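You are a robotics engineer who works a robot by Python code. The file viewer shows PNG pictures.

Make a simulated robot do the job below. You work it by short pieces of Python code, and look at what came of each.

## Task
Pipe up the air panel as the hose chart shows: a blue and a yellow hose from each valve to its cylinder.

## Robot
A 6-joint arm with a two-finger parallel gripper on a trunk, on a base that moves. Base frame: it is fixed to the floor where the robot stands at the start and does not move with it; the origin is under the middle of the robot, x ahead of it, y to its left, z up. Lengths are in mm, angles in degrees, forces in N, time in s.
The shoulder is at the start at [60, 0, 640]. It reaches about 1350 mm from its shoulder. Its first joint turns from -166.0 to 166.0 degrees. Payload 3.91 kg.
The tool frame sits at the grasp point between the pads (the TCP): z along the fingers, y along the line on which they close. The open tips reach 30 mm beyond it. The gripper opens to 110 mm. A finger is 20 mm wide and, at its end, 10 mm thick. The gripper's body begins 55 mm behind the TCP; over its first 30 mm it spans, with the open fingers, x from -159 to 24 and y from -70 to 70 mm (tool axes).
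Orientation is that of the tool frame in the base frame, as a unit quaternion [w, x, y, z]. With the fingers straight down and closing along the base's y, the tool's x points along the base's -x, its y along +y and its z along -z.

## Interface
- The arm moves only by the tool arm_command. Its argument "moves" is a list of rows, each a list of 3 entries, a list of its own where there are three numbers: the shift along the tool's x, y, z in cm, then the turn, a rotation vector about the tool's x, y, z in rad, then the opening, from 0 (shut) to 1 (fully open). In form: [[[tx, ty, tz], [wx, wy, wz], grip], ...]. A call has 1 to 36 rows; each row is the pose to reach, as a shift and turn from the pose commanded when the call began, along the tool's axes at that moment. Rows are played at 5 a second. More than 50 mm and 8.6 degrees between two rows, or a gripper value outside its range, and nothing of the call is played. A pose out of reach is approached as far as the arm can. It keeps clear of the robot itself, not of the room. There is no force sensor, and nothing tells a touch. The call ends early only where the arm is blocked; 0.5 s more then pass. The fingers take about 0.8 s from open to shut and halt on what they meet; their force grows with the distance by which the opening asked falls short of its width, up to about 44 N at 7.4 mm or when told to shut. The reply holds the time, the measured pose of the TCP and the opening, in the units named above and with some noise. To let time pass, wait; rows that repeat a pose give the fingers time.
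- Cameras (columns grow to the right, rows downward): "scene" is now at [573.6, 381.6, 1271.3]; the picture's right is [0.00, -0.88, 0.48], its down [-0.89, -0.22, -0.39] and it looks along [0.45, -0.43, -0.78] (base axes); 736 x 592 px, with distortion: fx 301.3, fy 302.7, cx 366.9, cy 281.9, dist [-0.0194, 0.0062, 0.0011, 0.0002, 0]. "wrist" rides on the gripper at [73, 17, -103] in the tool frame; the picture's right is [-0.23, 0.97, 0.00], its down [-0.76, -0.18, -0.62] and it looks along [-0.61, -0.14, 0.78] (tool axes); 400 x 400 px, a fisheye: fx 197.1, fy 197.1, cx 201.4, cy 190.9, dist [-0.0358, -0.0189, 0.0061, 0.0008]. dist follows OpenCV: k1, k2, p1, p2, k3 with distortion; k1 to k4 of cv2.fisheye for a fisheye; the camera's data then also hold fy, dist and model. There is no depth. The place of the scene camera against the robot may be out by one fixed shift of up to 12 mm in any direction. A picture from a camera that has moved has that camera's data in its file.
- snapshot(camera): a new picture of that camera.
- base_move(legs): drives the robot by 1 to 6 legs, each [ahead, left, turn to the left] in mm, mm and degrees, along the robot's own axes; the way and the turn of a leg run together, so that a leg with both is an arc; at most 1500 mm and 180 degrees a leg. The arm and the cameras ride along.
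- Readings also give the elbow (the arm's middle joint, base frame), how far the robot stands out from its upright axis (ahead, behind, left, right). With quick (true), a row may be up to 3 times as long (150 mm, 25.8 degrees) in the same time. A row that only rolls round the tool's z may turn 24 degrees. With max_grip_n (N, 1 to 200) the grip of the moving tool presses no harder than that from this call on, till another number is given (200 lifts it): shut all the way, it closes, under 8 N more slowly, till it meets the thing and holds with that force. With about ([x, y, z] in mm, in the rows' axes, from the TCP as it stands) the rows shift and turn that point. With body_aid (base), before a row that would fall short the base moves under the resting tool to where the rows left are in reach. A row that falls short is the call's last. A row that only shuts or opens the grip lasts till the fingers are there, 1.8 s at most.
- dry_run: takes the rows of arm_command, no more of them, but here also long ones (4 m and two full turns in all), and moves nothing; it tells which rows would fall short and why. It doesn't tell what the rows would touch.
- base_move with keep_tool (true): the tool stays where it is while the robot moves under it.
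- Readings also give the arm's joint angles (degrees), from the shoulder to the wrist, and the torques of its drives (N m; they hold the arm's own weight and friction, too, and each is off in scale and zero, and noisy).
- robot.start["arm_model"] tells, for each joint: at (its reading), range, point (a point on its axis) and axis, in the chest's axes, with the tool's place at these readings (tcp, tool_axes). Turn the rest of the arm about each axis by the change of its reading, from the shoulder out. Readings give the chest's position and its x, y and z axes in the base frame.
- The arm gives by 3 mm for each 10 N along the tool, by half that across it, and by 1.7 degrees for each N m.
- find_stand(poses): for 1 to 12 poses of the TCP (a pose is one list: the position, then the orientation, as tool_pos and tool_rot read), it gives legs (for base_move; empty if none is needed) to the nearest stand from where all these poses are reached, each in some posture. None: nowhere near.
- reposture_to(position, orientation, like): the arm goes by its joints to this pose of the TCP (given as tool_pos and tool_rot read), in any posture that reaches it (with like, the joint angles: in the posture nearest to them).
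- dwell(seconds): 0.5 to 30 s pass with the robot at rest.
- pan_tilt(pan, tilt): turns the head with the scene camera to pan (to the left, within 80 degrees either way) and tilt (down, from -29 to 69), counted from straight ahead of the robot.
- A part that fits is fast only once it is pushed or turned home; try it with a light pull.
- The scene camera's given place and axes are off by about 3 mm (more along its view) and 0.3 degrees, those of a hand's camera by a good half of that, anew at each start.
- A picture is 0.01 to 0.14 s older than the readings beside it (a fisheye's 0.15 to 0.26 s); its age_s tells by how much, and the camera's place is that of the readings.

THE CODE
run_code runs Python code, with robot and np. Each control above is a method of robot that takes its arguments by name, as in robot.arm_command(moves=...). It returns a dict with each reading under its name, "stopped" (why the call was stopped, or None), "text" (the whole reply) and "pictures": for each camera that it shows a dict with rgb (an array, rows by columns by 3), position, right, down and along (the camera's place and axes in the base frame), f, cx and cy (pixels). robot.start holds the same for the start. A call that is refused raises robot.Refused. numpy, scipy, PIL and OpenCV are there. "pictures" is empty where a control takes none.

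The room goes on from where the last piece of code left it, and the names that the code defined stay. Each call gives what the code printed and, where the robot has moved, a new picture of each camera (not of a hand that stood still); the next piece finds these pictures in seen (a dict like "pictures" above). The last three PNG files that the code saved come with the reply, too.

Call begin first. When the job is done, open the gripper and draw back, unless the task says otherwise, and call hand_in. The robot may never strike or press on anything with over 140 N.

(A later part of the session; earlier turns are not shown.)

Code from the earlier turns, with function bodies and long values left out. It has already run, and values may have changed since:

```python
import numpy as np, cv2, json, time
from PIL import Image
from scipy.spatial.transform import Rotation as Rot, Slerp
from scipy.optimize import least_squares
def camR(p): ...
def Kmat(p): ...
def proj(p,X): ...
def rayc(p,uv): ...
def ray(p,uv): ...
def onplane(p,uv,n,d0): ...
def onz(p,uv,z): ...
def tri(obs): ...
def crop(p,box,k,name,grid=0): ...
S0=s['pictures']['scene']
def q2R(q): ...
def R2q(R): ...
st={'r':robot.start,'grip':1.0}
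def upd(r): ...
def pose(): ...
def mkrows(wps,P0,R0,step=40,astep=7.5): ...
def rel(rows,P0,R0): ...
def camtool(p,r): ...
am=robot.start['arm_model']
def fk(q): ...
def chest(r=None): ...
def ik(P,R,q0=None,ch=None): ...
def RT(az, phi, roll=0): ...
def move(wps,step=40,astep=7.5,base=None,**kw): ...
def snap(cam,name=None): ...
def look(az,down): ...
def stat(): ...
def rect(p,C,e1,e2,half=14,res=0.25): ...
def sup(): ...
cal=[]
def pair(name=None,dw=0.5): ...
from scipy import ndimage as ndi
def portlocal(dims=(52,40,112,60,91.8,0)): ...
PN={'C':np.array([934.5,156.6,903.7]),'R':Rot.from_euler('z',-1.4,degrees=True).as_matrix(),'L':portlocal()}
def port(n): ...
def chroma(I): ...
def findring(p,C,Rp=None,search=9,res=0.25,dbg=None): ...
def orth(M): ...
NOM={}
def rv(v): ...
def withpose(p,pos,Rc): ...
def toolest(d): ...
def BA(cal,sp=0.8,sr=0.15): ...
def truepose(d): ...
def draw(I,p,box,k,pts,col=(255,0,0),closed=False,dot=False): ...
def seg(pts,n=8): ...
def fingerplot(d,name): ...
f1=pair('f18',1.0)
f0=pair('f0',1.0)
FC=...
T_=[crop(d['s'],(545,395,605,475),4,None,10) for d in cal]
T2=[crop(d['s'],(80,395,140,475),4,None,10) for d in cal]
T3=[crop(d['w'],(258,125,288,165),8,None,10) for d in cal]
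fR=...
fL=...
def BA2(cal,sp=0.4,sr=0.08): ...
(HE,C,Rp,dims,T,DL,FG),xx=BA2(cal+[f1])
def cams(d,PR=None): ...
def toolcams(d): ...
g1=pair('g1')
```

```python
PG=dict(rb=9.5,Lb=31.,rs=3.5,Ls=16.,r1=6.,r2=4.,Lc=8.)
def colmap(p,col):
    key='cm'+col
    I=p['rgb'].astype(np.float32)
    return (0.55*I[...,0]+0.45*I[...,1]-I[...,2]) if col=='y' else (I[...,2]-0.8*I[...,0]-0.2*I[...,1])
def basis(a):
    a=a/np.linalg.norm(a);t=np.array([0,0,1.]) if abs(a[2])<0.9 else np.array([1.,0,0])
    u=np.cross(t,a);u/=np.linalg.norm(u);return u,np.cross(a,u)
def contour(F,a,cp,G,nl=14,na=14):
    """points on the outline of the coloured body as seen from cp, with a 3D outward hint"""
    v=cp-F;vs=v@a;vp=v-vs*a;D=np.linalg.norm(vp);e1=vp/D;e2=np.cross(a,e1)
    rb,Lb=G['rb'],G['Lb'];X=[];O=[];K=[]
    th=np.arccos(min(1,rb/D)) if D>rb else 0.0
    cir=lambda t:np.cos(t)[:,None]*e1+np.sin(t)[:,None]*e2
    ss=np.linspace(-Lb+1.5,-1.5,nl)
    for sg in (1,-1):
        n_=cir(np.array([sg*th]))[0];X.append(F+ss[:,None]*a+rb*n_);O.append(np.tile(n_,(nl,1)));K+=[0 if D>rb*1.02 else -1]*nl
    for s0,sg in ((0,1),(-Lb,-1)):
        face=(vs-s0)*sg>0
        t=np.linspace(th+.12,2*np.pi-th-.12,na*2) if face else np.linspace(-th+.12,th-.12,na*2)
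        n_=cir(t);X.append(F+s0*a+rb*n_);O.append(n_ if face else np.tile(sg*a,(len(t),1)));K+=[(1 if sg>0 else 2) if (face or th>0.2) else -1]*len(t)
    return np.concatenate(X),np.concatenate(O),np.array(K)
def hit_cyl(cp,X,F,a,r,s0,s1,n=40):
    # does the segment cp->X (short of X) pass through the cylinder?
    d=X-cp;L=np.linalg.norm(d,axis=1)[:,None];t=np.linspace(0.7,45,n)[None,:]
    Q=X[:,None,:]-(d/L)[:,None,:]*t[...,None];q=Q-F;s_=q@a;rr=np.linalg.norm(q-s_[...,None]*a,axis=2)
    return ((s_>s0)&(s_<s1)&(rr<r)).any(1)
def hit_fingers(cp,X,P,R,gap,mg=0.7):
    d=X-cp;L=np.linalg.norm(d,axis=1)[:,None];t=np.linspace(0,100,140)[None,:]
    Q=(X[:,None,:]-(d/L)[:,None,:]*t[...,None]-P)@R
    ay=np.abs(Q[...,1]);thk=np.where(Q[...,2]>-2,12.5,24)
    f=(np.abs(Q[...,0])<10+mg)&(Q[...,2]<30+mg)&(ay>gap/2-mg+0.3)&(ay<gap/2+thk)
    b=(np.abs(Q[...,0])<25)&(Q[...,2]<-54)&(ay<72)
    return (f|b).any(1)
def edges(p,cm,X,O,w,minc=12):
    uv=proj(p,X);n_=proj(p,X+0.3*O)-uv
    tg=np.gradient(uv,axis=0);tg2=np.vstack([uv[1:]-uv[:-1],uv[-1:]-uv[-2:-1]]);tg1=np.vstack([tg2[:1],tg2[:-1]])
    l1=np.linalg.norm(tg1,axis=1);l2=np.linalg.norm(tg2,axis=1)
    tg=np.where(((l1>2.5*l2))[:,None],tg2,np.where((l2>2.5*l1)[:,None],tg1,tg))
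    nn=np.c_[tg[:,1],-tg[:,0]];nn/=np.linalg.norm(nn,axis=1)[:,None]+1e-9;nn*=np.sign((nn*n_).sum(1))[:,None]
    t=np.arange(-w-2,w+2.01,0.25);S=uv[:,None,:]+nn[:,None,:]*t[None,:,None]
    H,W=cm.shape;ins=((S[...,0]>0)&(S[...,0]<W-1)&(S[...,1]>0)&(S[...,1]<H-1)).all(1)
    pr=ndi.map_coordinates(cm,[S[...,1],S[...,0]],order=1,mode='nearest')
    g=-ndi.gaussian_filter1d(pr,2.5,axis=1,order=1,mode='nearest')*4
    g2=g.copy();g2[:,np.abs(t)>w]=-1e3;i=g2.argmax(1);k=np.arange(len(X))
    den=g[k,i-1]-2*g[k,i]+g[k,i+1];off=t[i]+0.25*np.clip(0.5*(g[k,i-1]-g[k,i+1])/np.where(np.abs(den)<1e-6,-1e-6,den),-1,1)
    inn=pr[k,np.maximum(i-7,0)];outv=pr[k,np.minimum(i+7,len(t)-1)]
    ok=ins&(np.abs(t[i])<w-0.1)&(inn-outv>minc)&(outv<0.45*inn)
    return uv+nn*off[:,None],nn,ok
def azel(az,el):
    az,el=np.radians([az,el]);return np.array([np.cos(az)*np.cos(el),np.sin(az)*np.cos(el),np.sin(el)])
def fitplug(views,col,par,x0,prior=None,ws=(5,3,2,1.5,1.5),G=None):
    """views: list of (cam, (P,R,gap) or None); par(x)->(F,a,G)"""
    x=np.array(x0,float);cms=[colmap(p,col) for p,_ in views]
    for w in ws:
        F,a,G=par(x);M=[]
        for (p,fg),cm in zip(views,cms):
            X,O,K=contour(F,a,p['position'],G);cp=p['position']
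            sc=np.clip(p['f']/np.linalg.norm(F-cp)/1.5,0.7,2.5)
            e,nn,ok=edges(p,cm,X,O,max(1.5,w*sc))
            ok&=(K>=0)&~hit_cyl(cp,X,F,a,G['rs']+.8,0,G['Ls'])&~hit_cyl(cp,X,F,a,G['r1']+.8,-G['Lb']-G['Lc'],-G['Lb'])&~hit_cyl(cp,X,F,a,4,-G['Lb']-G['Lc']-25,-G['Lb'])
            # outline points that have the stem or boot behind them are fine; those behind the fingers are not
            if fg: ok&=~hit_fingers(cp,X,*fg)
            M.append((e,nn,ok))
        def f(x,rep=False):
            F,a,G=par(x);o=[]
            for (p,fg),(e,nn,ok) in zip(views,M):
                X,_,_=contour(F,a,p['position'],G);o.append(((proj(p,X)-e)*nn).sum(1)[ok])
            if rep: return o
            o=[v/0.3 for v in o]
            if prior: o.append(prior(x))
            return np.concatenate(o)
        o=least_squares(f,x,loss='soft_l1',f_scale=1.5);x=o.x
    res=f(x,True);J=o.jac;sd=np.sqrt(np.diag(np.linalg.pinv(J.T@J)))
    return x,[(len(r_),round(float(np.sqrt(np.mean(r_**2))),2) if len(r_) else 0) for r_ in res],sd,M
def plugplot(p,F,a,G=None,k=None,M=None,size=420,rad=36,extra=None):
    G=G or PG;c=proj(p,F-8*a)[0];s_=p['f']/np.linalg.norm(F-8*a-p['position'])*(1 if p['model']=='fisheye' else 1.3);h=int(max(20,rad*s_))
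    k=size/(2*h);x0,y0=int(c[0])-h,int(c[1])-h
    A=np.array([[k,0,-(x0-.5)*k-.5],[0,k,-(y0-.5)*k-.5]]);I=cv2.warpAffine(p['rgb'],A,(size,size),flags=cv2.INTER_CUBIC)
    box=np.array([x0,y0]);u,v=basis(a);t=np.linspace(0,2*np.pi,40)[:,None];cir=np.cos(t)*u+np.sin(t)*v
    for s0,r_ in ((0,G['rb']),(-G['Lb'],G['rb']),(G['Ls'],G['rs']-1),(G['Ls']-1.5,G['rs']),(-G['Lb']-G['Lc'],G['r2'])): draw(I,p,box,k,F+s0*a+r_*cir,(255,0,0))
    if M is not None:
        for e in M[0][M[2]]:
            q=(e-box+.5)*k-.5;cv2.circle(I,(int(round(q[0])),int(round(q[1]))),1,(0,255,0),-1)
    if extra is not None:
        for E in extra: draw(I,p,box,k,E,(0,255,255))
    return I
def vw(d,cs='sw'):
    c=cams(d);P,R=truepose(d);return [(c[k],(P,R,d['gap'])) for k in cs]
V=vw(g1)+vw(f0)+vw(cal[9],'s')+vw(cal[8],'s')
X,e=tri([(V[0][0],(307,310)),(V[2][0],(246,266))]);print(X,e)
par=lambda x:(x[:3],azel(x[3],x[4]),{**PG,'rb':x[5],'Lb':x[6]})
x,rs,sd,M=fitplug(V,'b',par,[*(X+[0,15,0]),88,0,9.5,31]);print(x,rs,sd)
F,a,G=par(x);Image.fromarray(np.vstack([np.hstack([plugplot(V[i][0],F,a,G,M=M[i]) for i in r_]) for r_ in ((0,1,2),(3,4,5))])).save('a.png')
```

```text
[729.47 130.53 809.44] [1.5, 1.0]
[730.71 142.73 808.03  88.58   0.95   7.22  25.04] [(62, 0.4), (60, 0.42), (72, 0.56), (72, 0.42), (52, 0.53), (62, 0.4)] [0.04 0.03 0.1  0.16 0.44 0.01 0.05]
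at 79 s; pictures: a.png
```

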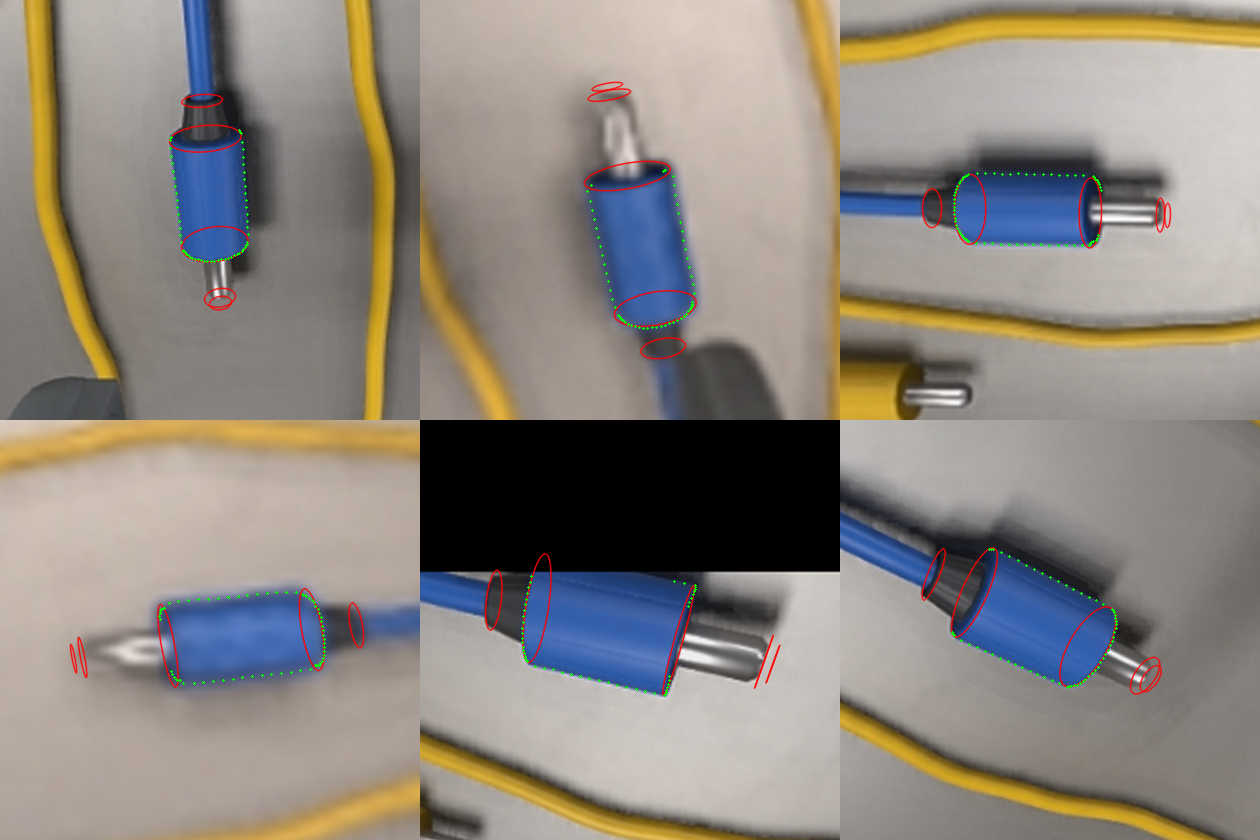

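```python
PG.update(rb=7.3,Lb=25.1,rs=3.0,Ls=14.,r1=5.2,r2=3.2,Lc=8.)
ZP=808.0
def topmap(p,x0=480,x1=960,y0=-600,y1=500,res=1.0,z=None):
    xs=np.arange(x1,x0,-res);ys=np.arange(y1,y0,-res);Y,X=np.meshgrid(ys,xs)
    Pn=np.c_[X.ravel(),Y.ravel(),np.full(X.size,z or ZP)]
    c=(Pn-p['position'])@camR(p);uv=proj(p,Pn);uv[c[:,2]<0.35*np.linalg.norm(c,axis=1)]=-10
    uv=uv.astype(np.float32).reshape(*X.shape,2)
    return cv2.remap(p['rgb'],uv[...,0],uv[...,1],cv2.INTER_CUBIC),(x1,y1,res)
def gridmap(I,m,k=1.5,stepmm=100):
    x1,y1,res=m;J=cv2.resize(I,None,fx=k,fy=k,interpolation=cv2.INTER_CUBIC)
    for y in range(-700,700,stepmm):
        u=int((y1-y)/res*k)
        if 0<=u<J.shape[1]: cv2.line(J,(u,0),(u,10),(255,0,0),1);cv2.putText(J,str(y),(u-15,24),0,0.45,(255,0,0),1)
    for x in range(400,1000,stepmm//2):
        v=int((x1-x)/res*k)
        if 0<=v<J.shape[0]: cv2.line(J,(0,v),(10,v),(255,0,0),1);cv2.putText(J,str(x),(12,v+4),0,0.45,(255,0,0),1)
    return J
def findplugs(I,m):
    x1,y1,res=m;out=[]
    for col in 'yb':
        cm=colmap({'rgb':I},col);mk=(cm>(55 if col=='y' else 40)).astype(np.uint8)
        n=int(11/res)|1;op=cv2.morphologyEx(mk,cv2.MORPH_OPEN,cv2.getStructuringElement(cv2.MORPH_ELLIPSE,(n,n)))
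        lab,nl=ndi.label(op)
        for i in range(1,nl+1):
            vv,uu=np.nonzero(lab==i);A=len(vv)*res*res
            if not 220<A<900: continue
            Q=np.c_[x1-vv*res,y1-uu*res];c=Q.mean(0);w,E=np.linalg.eigh(np.cov(Q.T));d=E[:,1]
            def val(sg):
                S=np.array([c+sg*d*t+np.array([-d[1],d[0]])*o for t in np.arange(24,36) for o in np.arange(-5,6)])
                return ndi.map_coordinates(mk.astype(float),[(x1-S[:,0])/res,(y1-S[:,1])/res],order=1).mean()
            if val(1)>val(-1): d=-d
            out.append((col,c,float(np.degrees(np.arctan2(d[1],d[0]))),A))
    return out
move([((690,150,1000),RT(45,90)),((690,20,1180),RT(0,95),1.0)]);o1=pair();stat()
I,m=topmap(cams(o1)['s']);Image.fromarray(gridmap(I,m)).save('a.png')
for c in findplugs(I,m): print(c)
```

```text
t 83.1 P [690.3, 18.2, 1179.3] gap 109.7 q [42.3, 26.6, 0.0, 42.4, -3.9, 114.4, 136.4] err [ 0.1 -1.6 -0.5] [-0.23  0.16 -0.1 ]
('y', array([780.85,  77.15]), 86.8810831364343, 395.0)
('y', array([775.16, 353.43]), 83.23586494975824, 409.0)
('y', array([ 764.29, -466.06]), -88.04592147529111, 406.0)
('y', array([ 746.01, -190.22]), -92.30335559573237, 405.0)
('y', array([697.85, 295.6 ]), 86.89921728521888, 410.0)
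('y', array([ 688.58, -248.56]), -88.74988403347896, 417.0)
('y', array([609.72, 242.47]), 87.92020895817073, 409.0)
('y', array([ 586.54, -301.53]), -93.94695262173516, 398.0)
('y', array([549.71,  88.77]), 87.54166871934854, 388.0)
('b', array([ 956.75, -360.78]), 89.33049974253186, 391.0)
('b', array([729.88, 131.39]), 87.91591140393658, 370.0)
('b', array([ 715.65, -412.69]), -92.14650762879894, 392.0)
('b', array([672.71, 377.59]), 86.74665356033078, 403.0)
('b', array([ 649.87, -166.59]), -91.08347843442176, 394.0)
('b', array([632.88, 136.31]), 88.3400685708477, 395.0)
('b', array([ 610.9 , -407.02]), -91.35664701578243, 402.0)
('b', array([569.48,  12.  ]), 85.18493999879334, 373.0)
('b', array([535.88, 421.73]), 91.78210312958616, 394.0)
('b', array([ 518.94, -122.38]), -90.900915385906, 384.0)
at 83 s; pictures: scene, wrist, a.png
```

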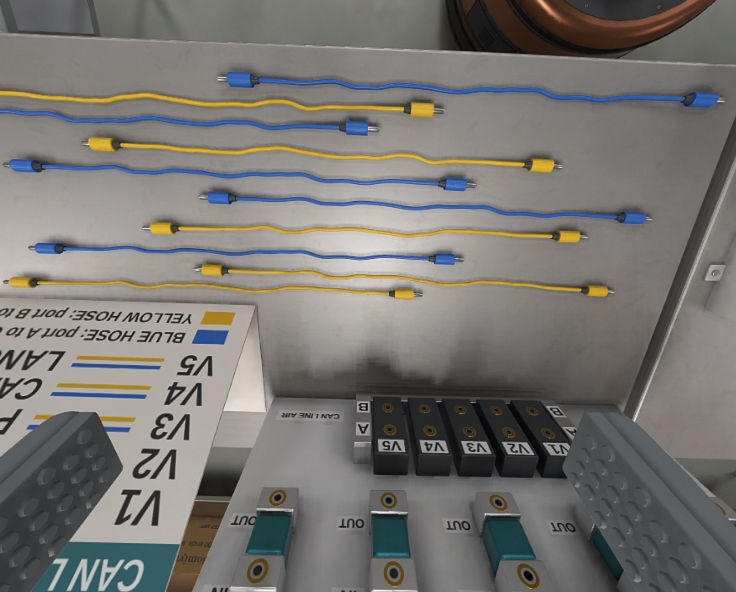

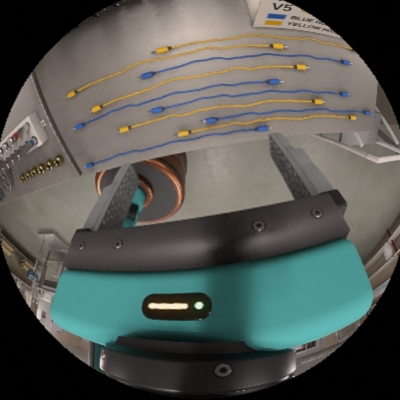

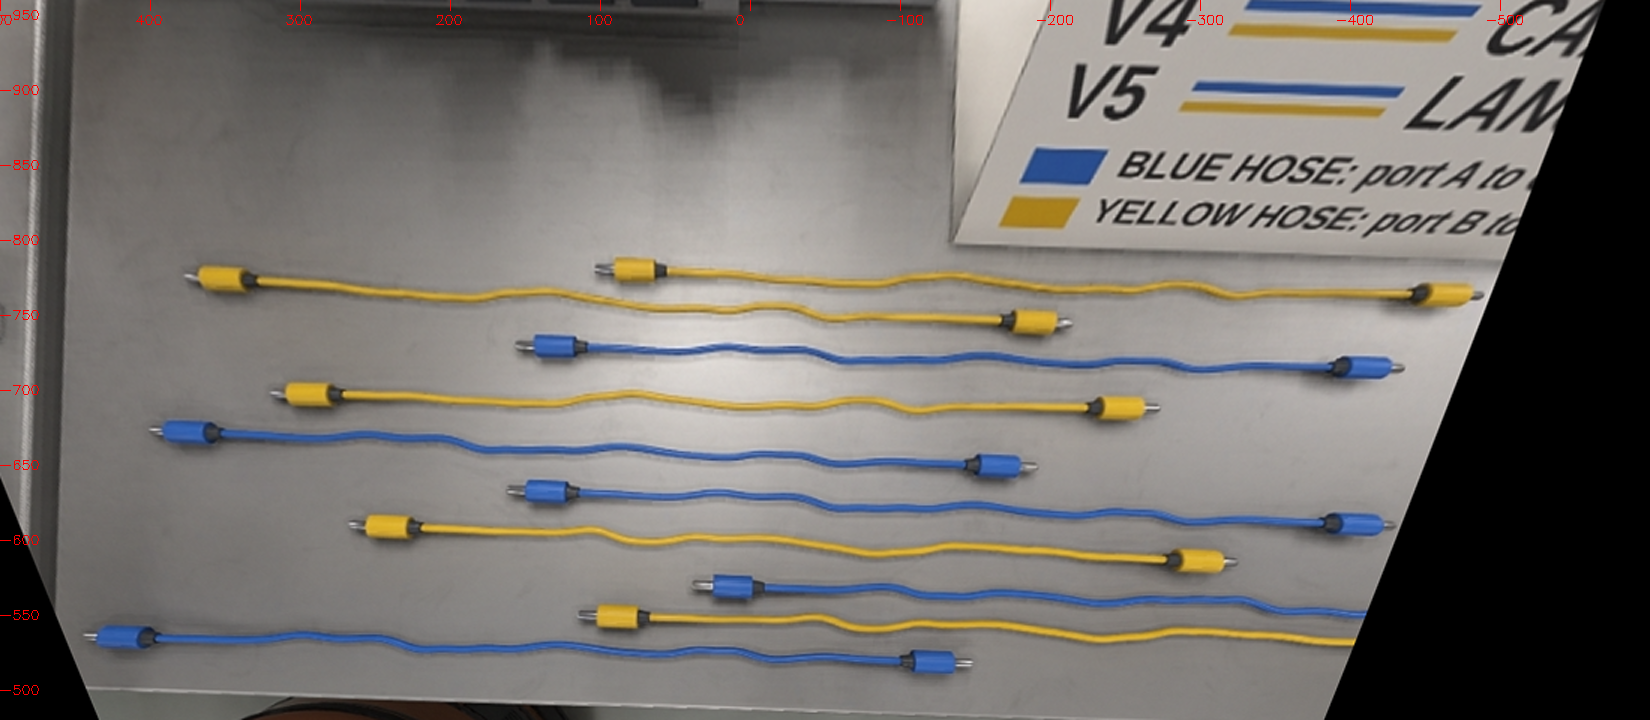

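```python
def sweep(ps,Cc,nrm,e1,e2,half,rng):
    best=[]
    for t in rng:
        Is=[rect(p,Cc+t*nrm,e1,e2,half,0.5).astype(float).mean(2) for p in ps];Is=[(I-I.mean())/(I.std()+1e-6) for I in Is]
        best.append(np.mean([(Is[i]*Is[j]).mean() for i in range(len(Is)) for j in range(i)]))
    return rng[int(np.argmax(best))],round(max(best),2)
ex,ey,ez=PN['R'].T
print('plate',sweep([cams(cal[i])['s'] for i in (1,2,9)],port('LA_O')+36*-ey,ex,ey,ez,14,np.arange(20,60,.5)))
for z in (860,900,960,1020):
    print('chart',z,sweep([cams(d)['s'] for d in (o1,cal[0])],np.array([800,-200,z]),ex,ey,ez,20,np.arange(0,120,1.)))
print(onz(cams(o1)['s'],[(257,305)],800.5))
```

```text
plate (np.float64(35.0), np.float64(0.54))
chart 860 (np.float64(112.0), np.float64(0.26))
chart 900 (np.float64(0.0), np.float64(0.0))
chart 960 (np.float64(0.0), np.float64(0.0))
chart 1020 (np.float64(0.0), np.float64(0.0))
[[ 801.43 -135.03  800.5 ]]
at 83 s; pictures: none, as the robot has not moved
```

```python
a_,b_=cams(cal[1])['s'],cams(cal[9])['s']
for u,v in (((321,457),(302,486)),((502,457),(435,540))):
    X,e=tri([(a_,u),(b_,v)]);print(PN['R'].T@(X-PN['C']),e)
c_=cams(o1)['s']
for u,v in (((190,358),(543,286)),((216,319),(487,319)),((209,337),(496,309))):
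    S0c=withpose(S0,S0['position']+DL,camR(S0))
    print(tri([(c_,u),(S0c,v)]))
Image.fromarray(np.hstack([cal[0]['s']['rgb'],cal[3]['s']['rgb']])).save('a.png')
print(tri([(c_,(209,362)),(S0c,(509,294))]),tri([(c_,(142,495)),(S0c,(552,240))]))
```

```text
[59.95 15.28 91.07] [81.6, 63.1]
[-38.34 104.23  94.78] [132.5, 113.4]
(array([ 792.43, -127.26,  986.6 ]), [22.0, 10.5])
(array([ 818.41, -193.99,  808.64]), [1.1, 0.7])
(array([ 830.92, -190.24,  841.06]), [0.4, 0.2])
(array([ 836.41, -162.89,  898.65]), [2.6, 1.4]) (array([ 927.01, -198.69,  996.01]), [6.3, 2.5])
at 83 s; pictures: a.png
```

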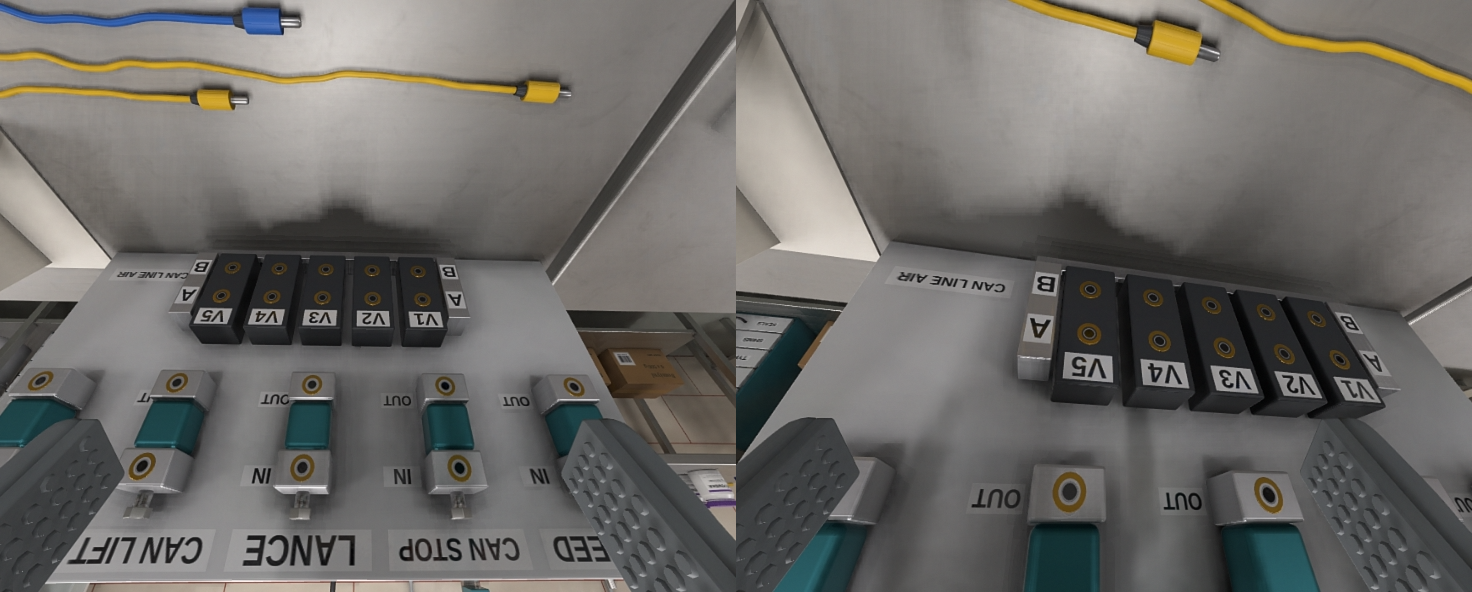

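```python
X,e=tri([(a_,(321,457)),(b_,(435,540)),(cams(cal[0])['s'],(397,401))]);print(PN['R'].T@(X-PN['C']),e)
print('top',PN['R'].T@(onplane(cams(cal[0])['s'],[(300,581)],ex,ex@X)[0]-PN['C']))
PHI=67.;ZG=26.7
AT=np.array([np.sin(np.radians(PHI)),0,np.cos(np.radians(PHI))]);GT=np.array([0,0,ZG]);FWD=14.0
st['off']=np.array([-0.3,1.8,-0.3]);st['offR']=np.eye(3)
def go(wps,**kw):
    # true-pose targets -> commands, using the last measured offset
    return move([(np.array(w[0],float)+st['off'],st['offR']@w[1],*w[2:]) for w in wps],**kw)
def meas(dw=0.5,both=True,learn=True):
    upd(robot.dwell(seconds=dw));a=snap('scene');d={'s':a,'P':a['P'],'R':a['R'],'gap':st['r']['finger_gap'],'cmd':st.get('cmd'),'tq':st['r']['joint torques']}
    d['w']=snap('wrist') if both else a
    d['TP'],d['TR']=truepose(d)
    if learn and st.get('cmd'):
        st['off']=st['cmd'][0]-d['TP'];st['offR']=st['cmd'][1]@d['TR'].T
    return d
def servo(P,R,tol=0.3,n=4,both=True,verbose=True):
    for i in range(n):
        assert go([(P,R)])
        d=meas(both=both);e=d['TP']+d['TR']@(GT+FWD*AT)-(P+R@(GT+FWD*AT));ea=np.degrees(Rot.from_matrix(d['TR']@R.T).as_rotvec())
        if verbose: print('  servo',e,ea)
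        if np.linalg.norm(e)<tol: break
    return d
def grasppose(F,az,dz=0):
    R=RT(az,PHI);return F-R@(GT+FWD*AT)+[0,0,dz],R
def fittable(d,col,c,az,free=False):
    F0=np.r_[c+12.5*azel(az,0)[:2],ZP]
    par=lambda x:(x[:3],azel(x[3],x[4]),PG)
    prior=lambda x:np.array([(x[2]-ZP)/(5 if free else 0.5),x[4]/(10 if free else 1.0)])
    V=vw(d);x,rs,sd,M=fitplug(V,col,par,[*F0,az,0],prior)
    F,a,G=par(x);img=np.hstack([plugplot(V[i][0],F,a,M=M[i],rad=45) for i in (0,1)])
    print('plug',x,rs,sd);return x,img
def chk(P,R,q0=None):
    q,e=ik(P,R,q0);ok=e<1 and all(am['range'][i][0]+1<=q[i]<=am['range'][i][1]-1 for i in (0,1,3,4,5,6));return ok,q
c=np.array([780.85,77.15]);az=86.9
P,R=grasppose(np.r_[c+12.5*azel(az,0)[:2],ZP],az,45);print(chk(P,R))
go([((740,40,1000),RT(45,80),0.3),(P+[0,0,40],R),(P,R)]);d=meas();stat()
x,img=fittable(d,'y',c,az,True);Image.fromarray(img).save('a.png')
```

```text
[36.8  74.8  91.46] [1.9, 1.2, 0.8]
top [ 36.8    2.03 211.85]
(True, array([40.76, 29.22,  0.  , 72.45, 17.97, 92.45, 51.04]))
t 87.0 P [779.6, 65.0, 877.2] gap 33.3 q [40.9, 29.1, 0.0, 72.3, 18.0, 92.8, 51.1] err [-0.4  -1.83  0.02] [0.02 0.12 0.06]
plug [781.8   89.75 807.41  88.12  -1.14] [(66, 0.17), (84, 0.37)] [0.03 0.05 0.04 0.1  0.37]
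at 87 s; pictures: scene, wrist, a.png
```

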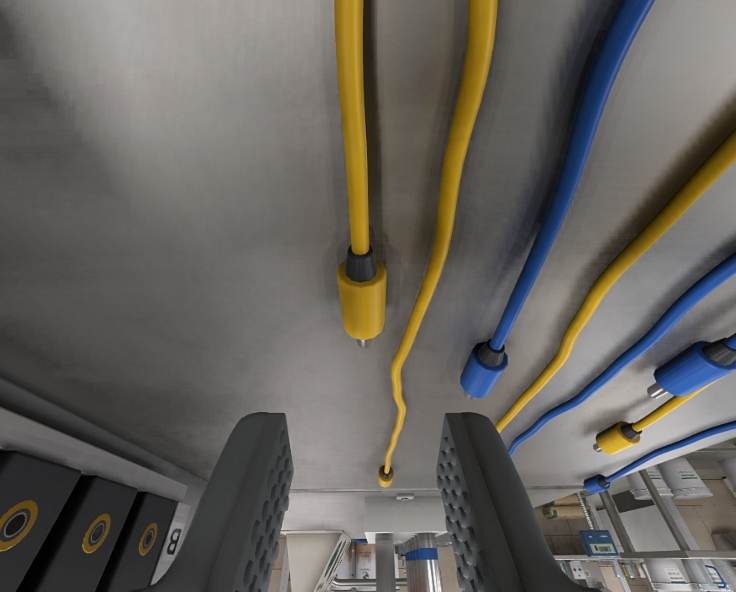

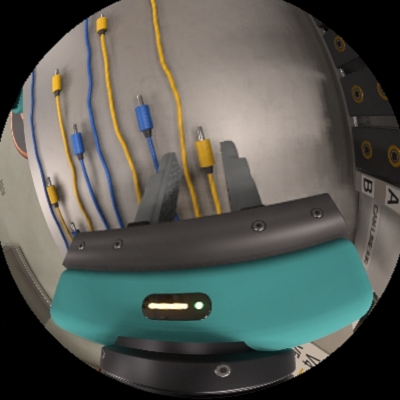

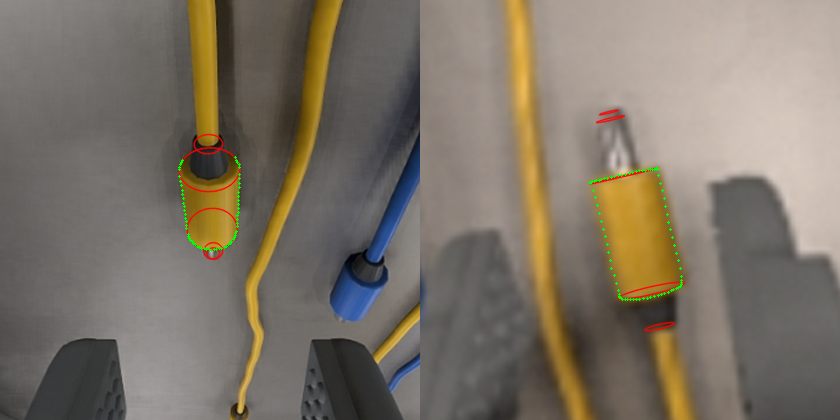

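```python
ZP=807.5
F=np.r_[x[:2],ZP];az=x[3]
P,R=grasppose(F,az);P=P+[1,0,0]
go([(P+[0,0,20],R,21/110)]);d=servo(P+[0,0,14],R,0.6)
go([(P+[0,0,0.5],R)],step=5);d=meas();print(d['TP']-P);stat()
x,img=fittable(d,'y',F[:2]-12.5*azel(az,0)[:2],az,True);Image.fromarray(img).save('a.png')
```

```text
servo [-0.15 -0.07 -0.33] [ 0.1  -0.17  0.22]
[-0.3  -0.54  0.29]
t 90.8 P [782.7, 64.9, 833.1] gap 21.4 q [40.9, 30.1, 0.0, 75.5, 18.0, 88.9, 48.7] err [ 1.12 -1.86  0.84] [ 0.29  0.   -0.2 ]
plug [781.82  89.74 807.3   88.26   1.17] [(52, 0.55), (74, 0.53)] [0.02 0.05 0.02 0.1  0.26]
at 91 s; pictures: scene, wrist, a.png
```

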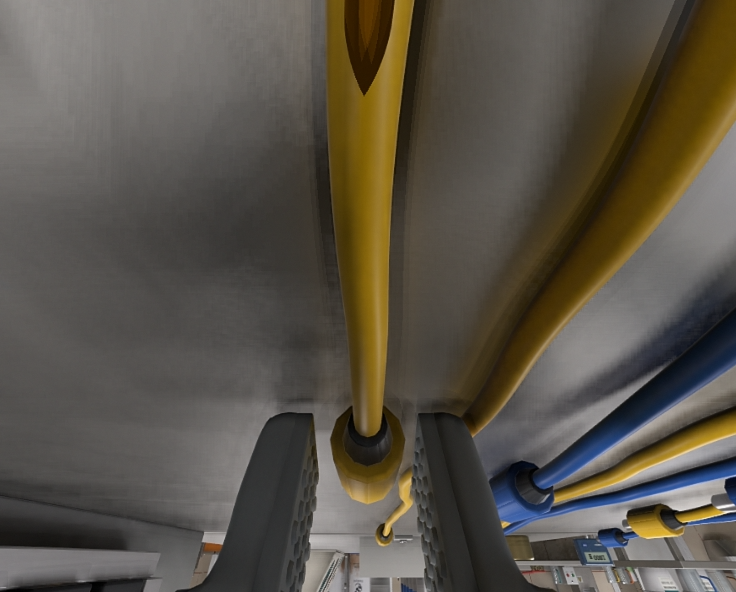

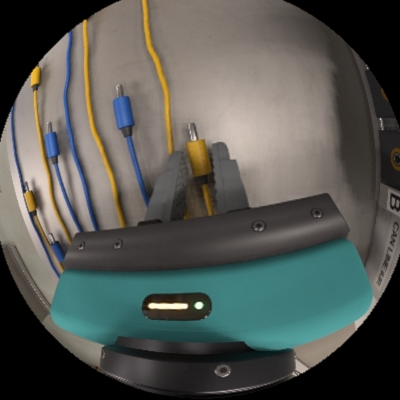

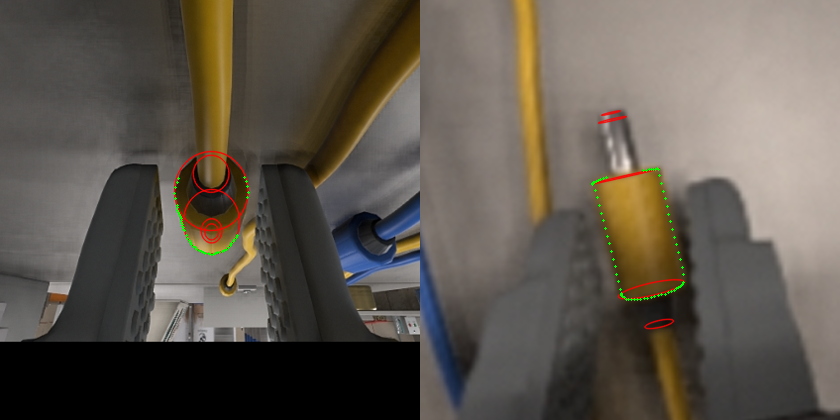

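```python
def contour(F,a,cp,G,nl=14,na=14):
    v=cp-F;vs=v@a;vp=v-vs*a;D=np.linalg.norm(vp);e1=vp/D;e2=np.cross(a,e1)
    rb,Lb=G['rb'],G['Lb'];X=[];O=[];K=[]
    th=np.arccos(min(1,rb/D)) if D>rb else 0.0
    cir=lambda t:np.cos(t)[:,None]*e1+np.sin(t)[:,None]*e2
    ss=np.linspace(-Lb+2.5,-1.5,nl)
    for sg in (1,-1):
        n_=cir(np.array([sg*th]))[0];X.append(F+ss[:,None]*a+rb*n_);O.append(np.tile(n_,(nl,1)));K+=[0 if D>rb*1.02 else -1]*nl
    for s0,sg in ((0,1),(-Lb,-1)):
        face=(vs-s0)*sg>0;r_=rb
        if sg<0:
            if face and abs(vs-s0)>0.6*D: s0=-Lb+1.0
            else: r_=rb-0.8;s0=-Lb-0.1
        t=np.linspace(th+.12,2*np.pi-th-.12,na*2) if face else np.linspace(-th+.12,th-.12,na*2)*(1 if sg>0 else .8)
        n_=cir(t);X.append(F+s0*a+r_*n_);O.append(n_ if face else np.tile(sg*a,(len(t),1)));K+=[(1 if sg>0 else 2) if (face or th>0.2) else -1]*len(t)
    return np.concatenate(X),np.concatenate(O),np.array(K)
def inhand(d,col,x0=None,verbose=True):
    tc=toolcams(d);V=[(tc[c],(np.zeros(3),np.eye(3),d['gap'])) for c in 'sw']
    UT=np.array([AT[2],0,-AT[0]]);LT=np.array([0,-1.,0])   # up and left of the nominal plug axis
    def par(x):
        ya,el=np.radians(x[3:5]);a=AT*np.cos(el)*np.cos(ya)+LT*np.cos(el)*np.sin(ya)+UT*np.sin(el)
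        return GT+(FWD+x[0])*AT+x[1]*LT+x[2]*UT,a,PG
    prior=lambda x:np.array([x[1]/1.0,x[3]/2,x[4]/10])
    x,rs,sd,M=fitplug(V,col,par,np.zeros(5) if x0 is None else x0,prior)
    F,a,_=par(x);img=np.hstack([plugplot(V[i][0],F,a,M=M[i],rad=22 if i==0 else 30) for i in (0,1)])
    if verbose: print('in hand fwd,left,up,yaw,pitch',x,rs,'gap',d['gap'])
    return dict(F=F,a=a,x=x,img=img,rs=rs)
h0=inhand(d,'y',[0,1,0,0,0]);Pp,Rp_=P,R
go([(P+[0,0,0.5],R,0.0)]);d1=meas(learn=False);h1=inhand(d1,'y');print(d1['TP']-P)
go([(P+[0,0,8],R),(P+[0,0,50],R)],step=15);d2=meas();h2=inhand(d2,'y');stat()
Image.fromarray(np.vstack([h0['img'],h1['img'],h2['img']])).save('a.png')
```

```text
in hand fwd,left,up,yaw,pitch [ 0.24  0.87 -0.54  0.35  0.94] [(52, 0.36), (74, 0.51)] gap 21.4
in hand fwd,left,up,yaw,pitch [-0.29  0.31  0.17 -0.05 10.89] [(27, 0.39), (37, 0.36)] gap 13.1
[0.57 0.19 0.12]
in hand fwd,left,up,yaw,pitch [-0.08  0.28  0.11 -0.13  9.46] [(24, 0.36), (36, 0.33)] gap 13.1
t 94.0 P [782.9, 66.0, 882.6] gap 13.1 q [40.7, 29.3, 0.0, 71.6, 17.6, 93.4, 49.9] err [ 0.92 -1.2   0.83] [-0.14  0.01  0.21]
at 94 s; pictures: scene, wrist, a.png
```

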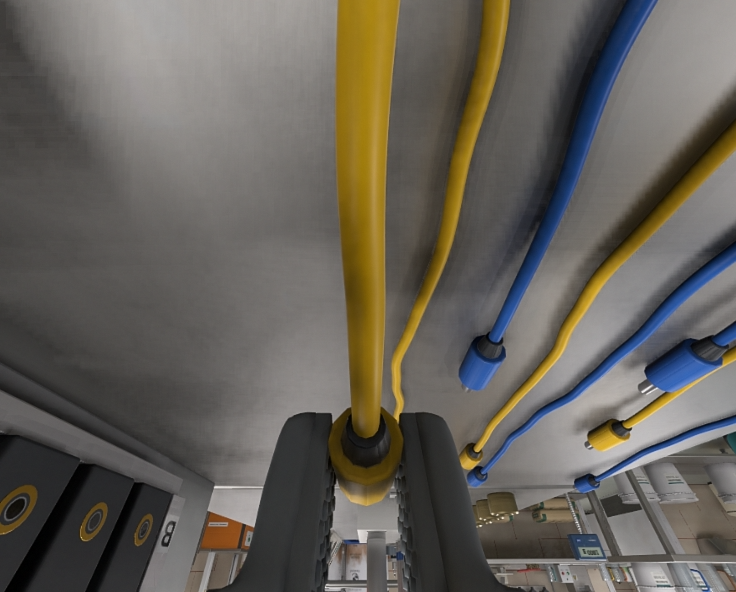

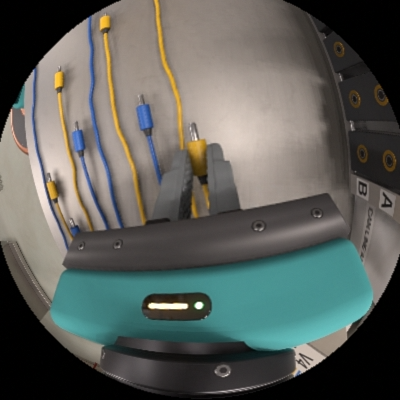

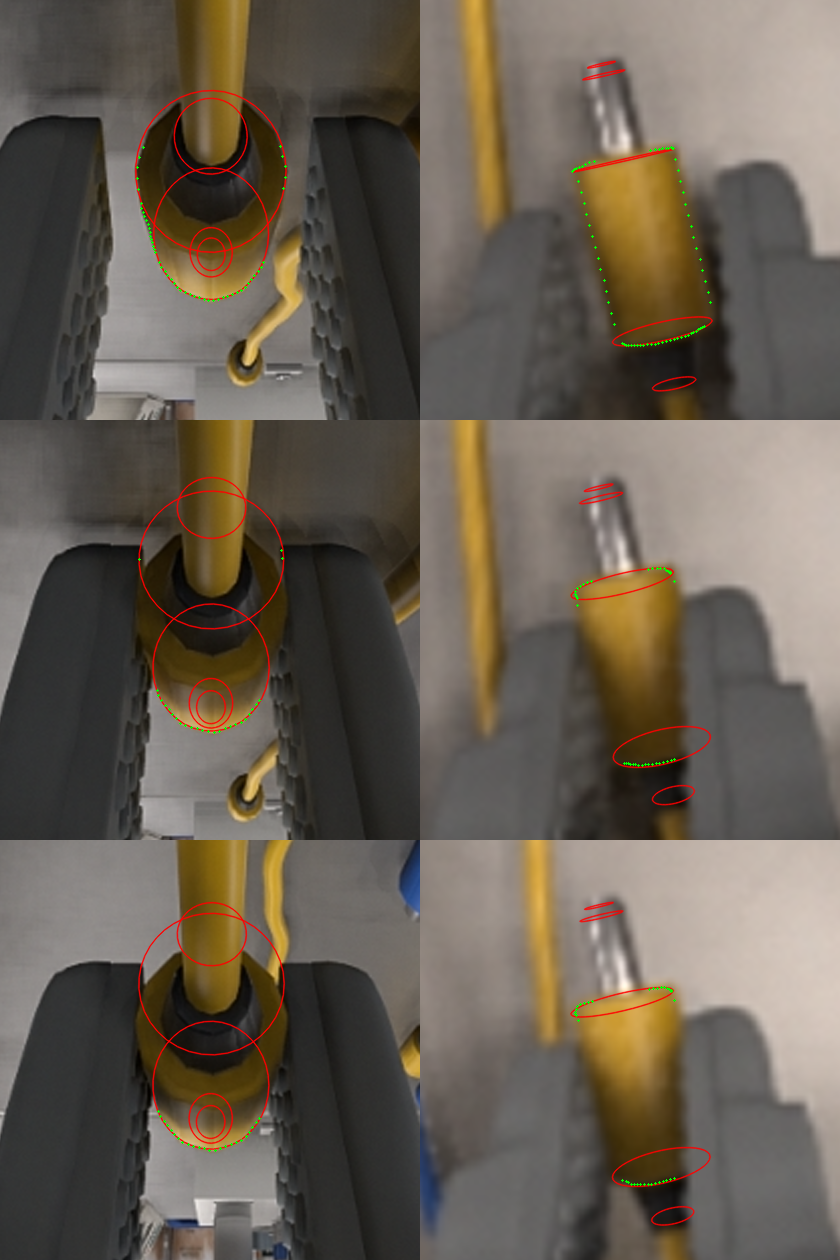

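```python
contour0=contour
def contour(F,a,cp,G,nl=14,na=14):
    X,O,K=contour0(F,a,cp,G,nl,na)
    v=cp-F;vs=v@a;vp=v-vs*a;D=np.linalg.norm(vp);e1=vp/D;e2=np.cross(a,e1)
    t=np.radians(np.linspace(-105,105,30));n_=np.cos(t)[:,None]*e1+np.sin(t)[:,None]*e2
    use=(vs+G['Lb'])<-1.5*D
    return np.vstack([X,F-G['Lb']*a+G['r1']*n_]),np.vstack([O,-n_]),np.r_[K,[3 if use else -1]*30]
def fitplug(views,col,par,x0,prior=None,ws=(5,3,2,1.5,1.5),G=None):
    x=np.array(x0,float);cms=[colmap(p,col) for p,_ in views]
    for w in ws:
        F,a,G=par(x);M=[]
        for (p,fg),cm in zip(views,cms):
            X,O,K=contour(F,a,p['position'],G);cp=p['position']
            sc=np.clip(p['f']/np.linalg.norm(F-cp)/1.5,0.7,2.5)
            e,nn,ok=edges(p,cm,X,O,max(1.5,w*sc),minc=10)
            ok&=(K>=0)&((K==3)|(~hit_cyl(cp,X,F,a,G['rs']+.8,0,G['Ls'])&~hit_cyl(cp,X,F,a,G['r1']+.3,-G['Lb']-G['Lc'],-G['Lb'])&~hit_cyl(cp,X,F,a,4,-G['Lb']-G['Lc']-25,-G['Lb'])))
            if fg: ok&=~hit_fingers(cp,X,*fg)
            M.append((e,nn,ok))
        def f(x,rep=False):
            F,a,G=par(x);o=[]
            for (p,fg),(e,nn,ok) in zip(views,M):
                X,_,_=contour(F,a,p['position'],G);o.append(((proj(p,X)-e)*nn).sum(1)[ok])
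            if rep: return o
            o=[v/(0.5 if p['model']=='fisheye' else 0.3) for v,(p,_) in zip(o,views)]
            if prior: o.append(prior(x))
            return np.concatenate(o)
        o=least_squares(f,x,loss='soft_l1',f_scale=1.5);x=o.x
    res=f(x,True);J=o.jac;sd=np.sqrt(np.diag(np.linalg.pinv(J.T@J)))
    return x,[(len(r_),round(float(np.sqrt(np.mean(r_**2))),2) if len(r_) else 0) for r_ in res],sd,M
V=vw(d)+vw(g1)+vw(f0,'s')+vw(cal[0],'s')+vw(cal[3],'s')+vw(cal[9],'s')
par=lambda x:(x[:3],azel(x[3],x[4]),{**PG,'rb':x[5],'Lb':x[6],'r1':x[7]})
x,rs,sd,M=fitplug(V,'y',par,[781.8,89.7,807.4,88.2,0,7.3,25.1,5.0]);print(x,rs,sd)
PG.update(rb=x[5],Lb=x[6],r1=x[7])
h0=inhand(d,'y',[0,1,0,0,0]);h1=inhand(d1,'y');h2=inhand(d2,'y')
Image.fromarray(np.vstack([h0['img'],h1['img'],h2['img']])).save('a.png')
```

```text
[781.87  90.   807.36  87.97   0.13   7.22  25.84   4.72] [(82, 0.37), (74, 0.45), (84, 0.2), (63, 0.42), (74, 0.27), (67, 0.23), (60, 0.39), (74, 0.35)] [0.02 0.02 0.02 0.06 0.08 0.01 0.02 0.03]
in hand fwd,left,up,yaw,pitch [ 0.67  0.85 -0.51  0.14 -0.01] [(82, 0.33), (74, 0.47)] gap 21.4
in hand fwd,left,up,yaw,pitch [ 0.75  0.28 -0.09 -0.47  0.23] [(50, 0.58), (40, 0.29)] gap 13.1
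in hand fwd,left,up,yaw,pitch [ 0.63  0.28 -0.09 -0.17  0.12] [(62, 0.61), (36, 0.35)] gap 13.1
at 94 s; pictures: a.png
```

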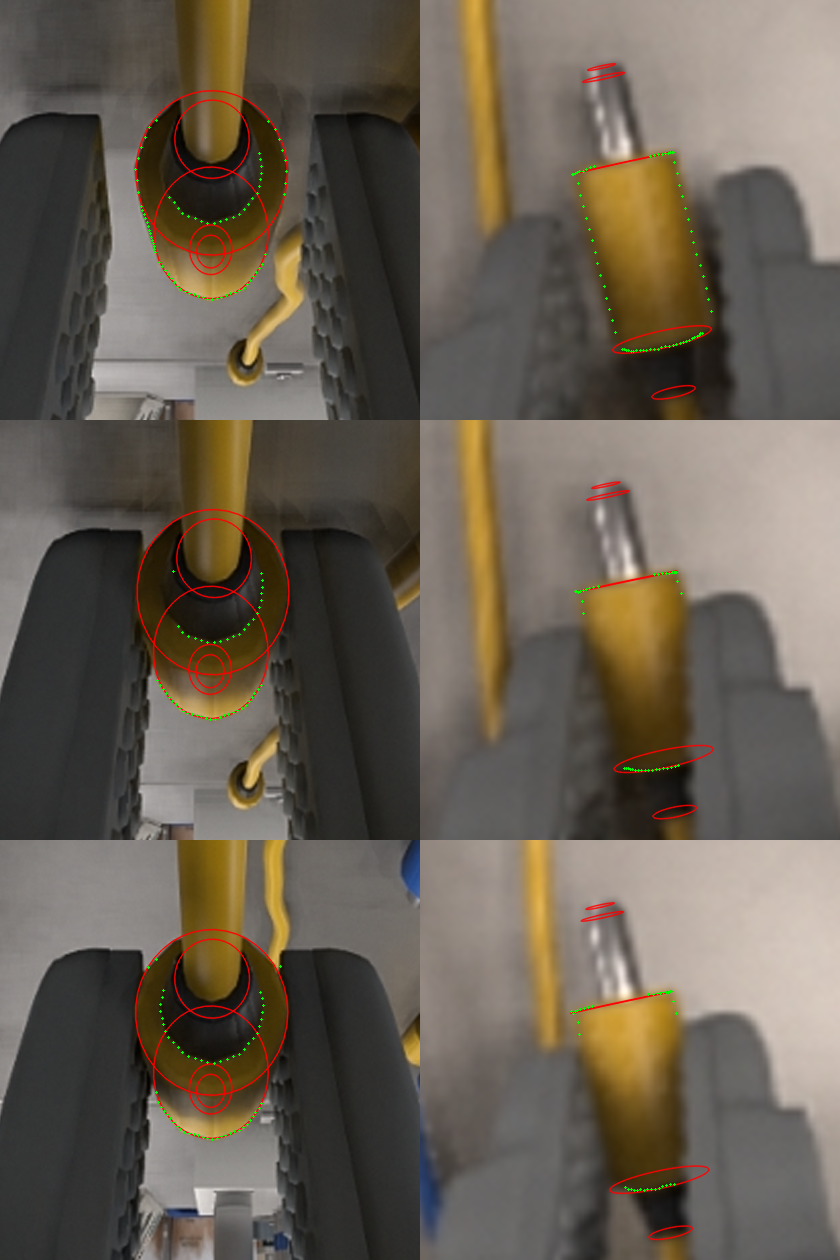

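```python
EX,EYp,EZp=PN['R'].T;PAZ=float(np.degrees(np.arctan2(EX[1],EX[0])))
def plugpose(Fw,h,roll,az=None,el=0):
    az=PAZ if az is None else az
    R=RT(az,PHI,roll);a=R@h['a'];t=azel(az,el);ax=np.cross(a,t)
    R=rv(ax/max(np.linalg.norm(ax),1e-9)*np.arcsin(min(1,np.linalg.norm(ax))))@R
    return Fw-R@h['F'],R
def panelcheck(d,minsc=0.88):
    c=cams(d);o=[]
    for k in 'sw':
        for n in PN['L']:
            f=findring(c[k],port(n),search=3)
            if f and f['score']>minsc and (k=='s' or f['px'][1]<2.2): o.append((k,n,round(-f['d'][0],2),round(-f['d'][1],2)))
    return o
def relplug(d,h,n):
    F=d['TP']+d['TR']@h['F'];a=d['TR']@h['a'];Fl=PN['R'].T@(F-port(n));al=PN['R'].T@a
    return Fl,Fl+PG['Ls']*al,np.degrees([np.arctan2(al[1],al[0]),np.arcsin(al[2])])
def report(d,col,n,h=None):
    h=inhand(d,col,None if h is None else h['x']);Fl,Tl,an=relplug(d,h,n);print('   F',Fl,'tip',Tl,'ang',an,'cmd-true',d['cmd'][0]-d['TP'] if d['cmd'] else None);return h
ROLL={1:10,2:-9,3:13,4:-6,5:16}
n='5B';h=h2
Pa,Ra=plugpose(port(n)-70*EX+[0,0,10],h,0);Pb,Rb=plugpose(port(n)-32*EX,h,ROLL[5])
print(chk(Pa,Ra,[40,25,0,75,20,70,140]),chk(Pb,Rb,[40,25,0,75,20,70,140]))
Pm,Rm=plugpose(np.array([815,95,875.]),h,0,45)
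go([(Pm,Rm),(Pa,Ra)],step=25,astep=6);d=servo(Pb,Rb);stat()
h=report(d,'y',n,h);print(panelcheck(d));Image.fromarray(h['img']).save('a.png')
```

```text
(True, array([ 37.53,  22.74,   0.  ,  80.94,  15.37,  58.12, 138.17])) (True, array([ 39.21,  29.8 ,   0.  ,  71.85,  27.6 ,  70.45, 138.21]))
  servo [-0.54 -0.12 -0.19] [ 0.26 -0.07 -0.11]
  servo [ 0.43  0.03 -0.14] [-0.19  0.   -0.09]
  servo [ 0.43  0.03 -0.14] [-0.18  0.   -0.09]
  servo [-0.59 -0.82  0.04] [ 0.37  0.03 -0.07]
t 102.5 P [875.9, 49.7, 882.4] gap 13.1 q [39.5, 29.9, 0.0, 71.6, 28.0, 71.0, 138.2] err [-0.24 -1.75  1.1 ] [ 0.3  -0.21 -0.29]
in hand fwd,left,up,yaw,pitch [ 0.67  0.04 -0.13 -0.13  0.3 ] [(68, 0.59), (37, 0.35)] gap 13.1
   F [-32.52  -1.07  -0.06] tip [-18.52  -1.09  -0.02] ang [-0.08  0.16] cmd-true [-0.17  2.12 -0.27]
[('s', '2B', np.float64(0.13), np.float64(0.14)), ('s', '3A', np.float64(0.19), np.float64(0.1)), ('s', '3B', np.float64(0.17), np.float64(0.14)), ('s', '4B', np.float64(0.19), np.float64(0.14))]
at 102 s; pictures: scene, wrist, a.png
```

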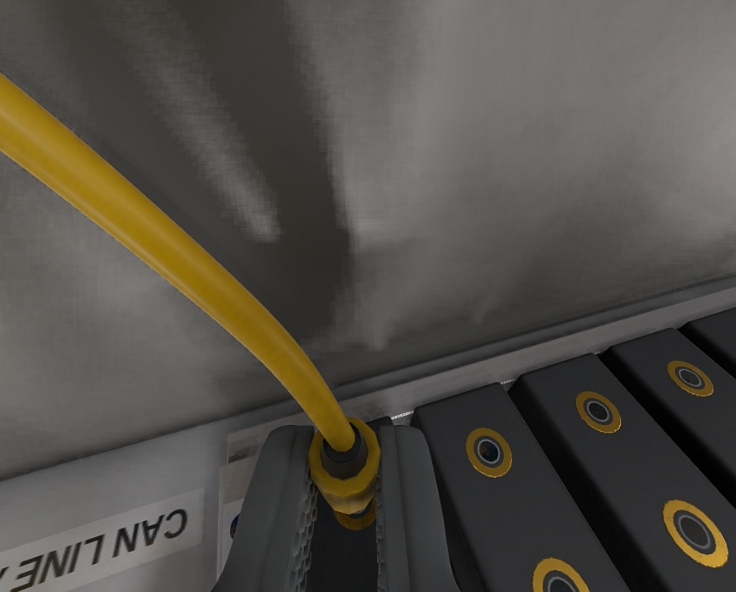

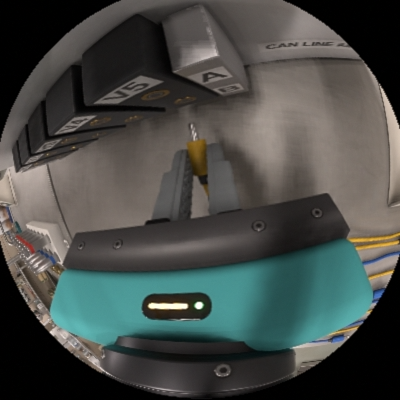

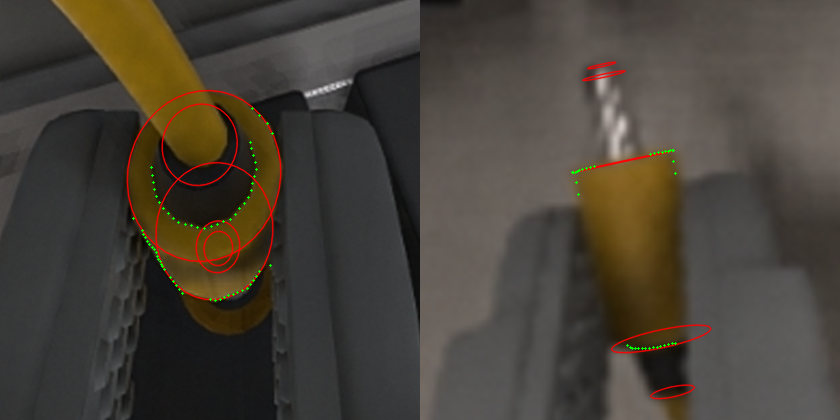

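```python
def align(n,col,h,roll,tol=0.3,it=5,corr=np.zeros(3),back=27,stop=17):
    bias=np.zeros(3)
    for i in range(it):
        P1,R1=plugpose(port(n)+corr-back*EX+bias,h,roll);P2,_=plugpose(port(n)+corr-stop*EX+bias,h,roll)
        assert go([(P1,R1),(P1,R1)],step=20) and go([(P2,R1)],step=3.5)
        d=meas(learn=False);h2=inhand(d,col,h['x'],verbose=(i==0))
        Fl,Tl,an=relplug(d,h2,n);e=Tl-PN['R'].T@corr-[-stop+PG['Ls'],0,0];print('   tip err',e,'ang',an)
        d['h']=h2;d['tgt']=(P2,R1);d['e']=e
        if np.hypot(e[1],e[2])<tol: break
        bias=bias-PN['R']@e
    return d
pc=np.array([0,0.17,0.13])
d=align(n,'y',h,ROLL[5],corr=pc);print(panelcheck(d));Image.fromarray(d['h']['img']).save('a.png')
```

```text
in hand fwd,left,up,yaw,pitch [0.65 0.42 2.45 0.67 5.93] [(66, 0.69), (35, 0.84)] gap 13.1
   tip err [ 0.02 -0.03  4.04] ang [-0.84  5.73]
   tip err [-0.46  0.29 -3.57] ang [-0.04  0.21]
   tip err [0.26 0.34 3.97] ang [1.8  5.32]
   tip err [ 0.37 -0.4  -3.98] ang [-0.08  0.25]
   tip err [0.16 0.29 4.06] ang [1.24 6.06]
[('s', '3B', np.float64(0.08), np.float64(0.12)), ('s', '4B', np.float64(0.11), np.float64(0.13))]
at 115 s; pictures: scene, wrist, a.png
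```

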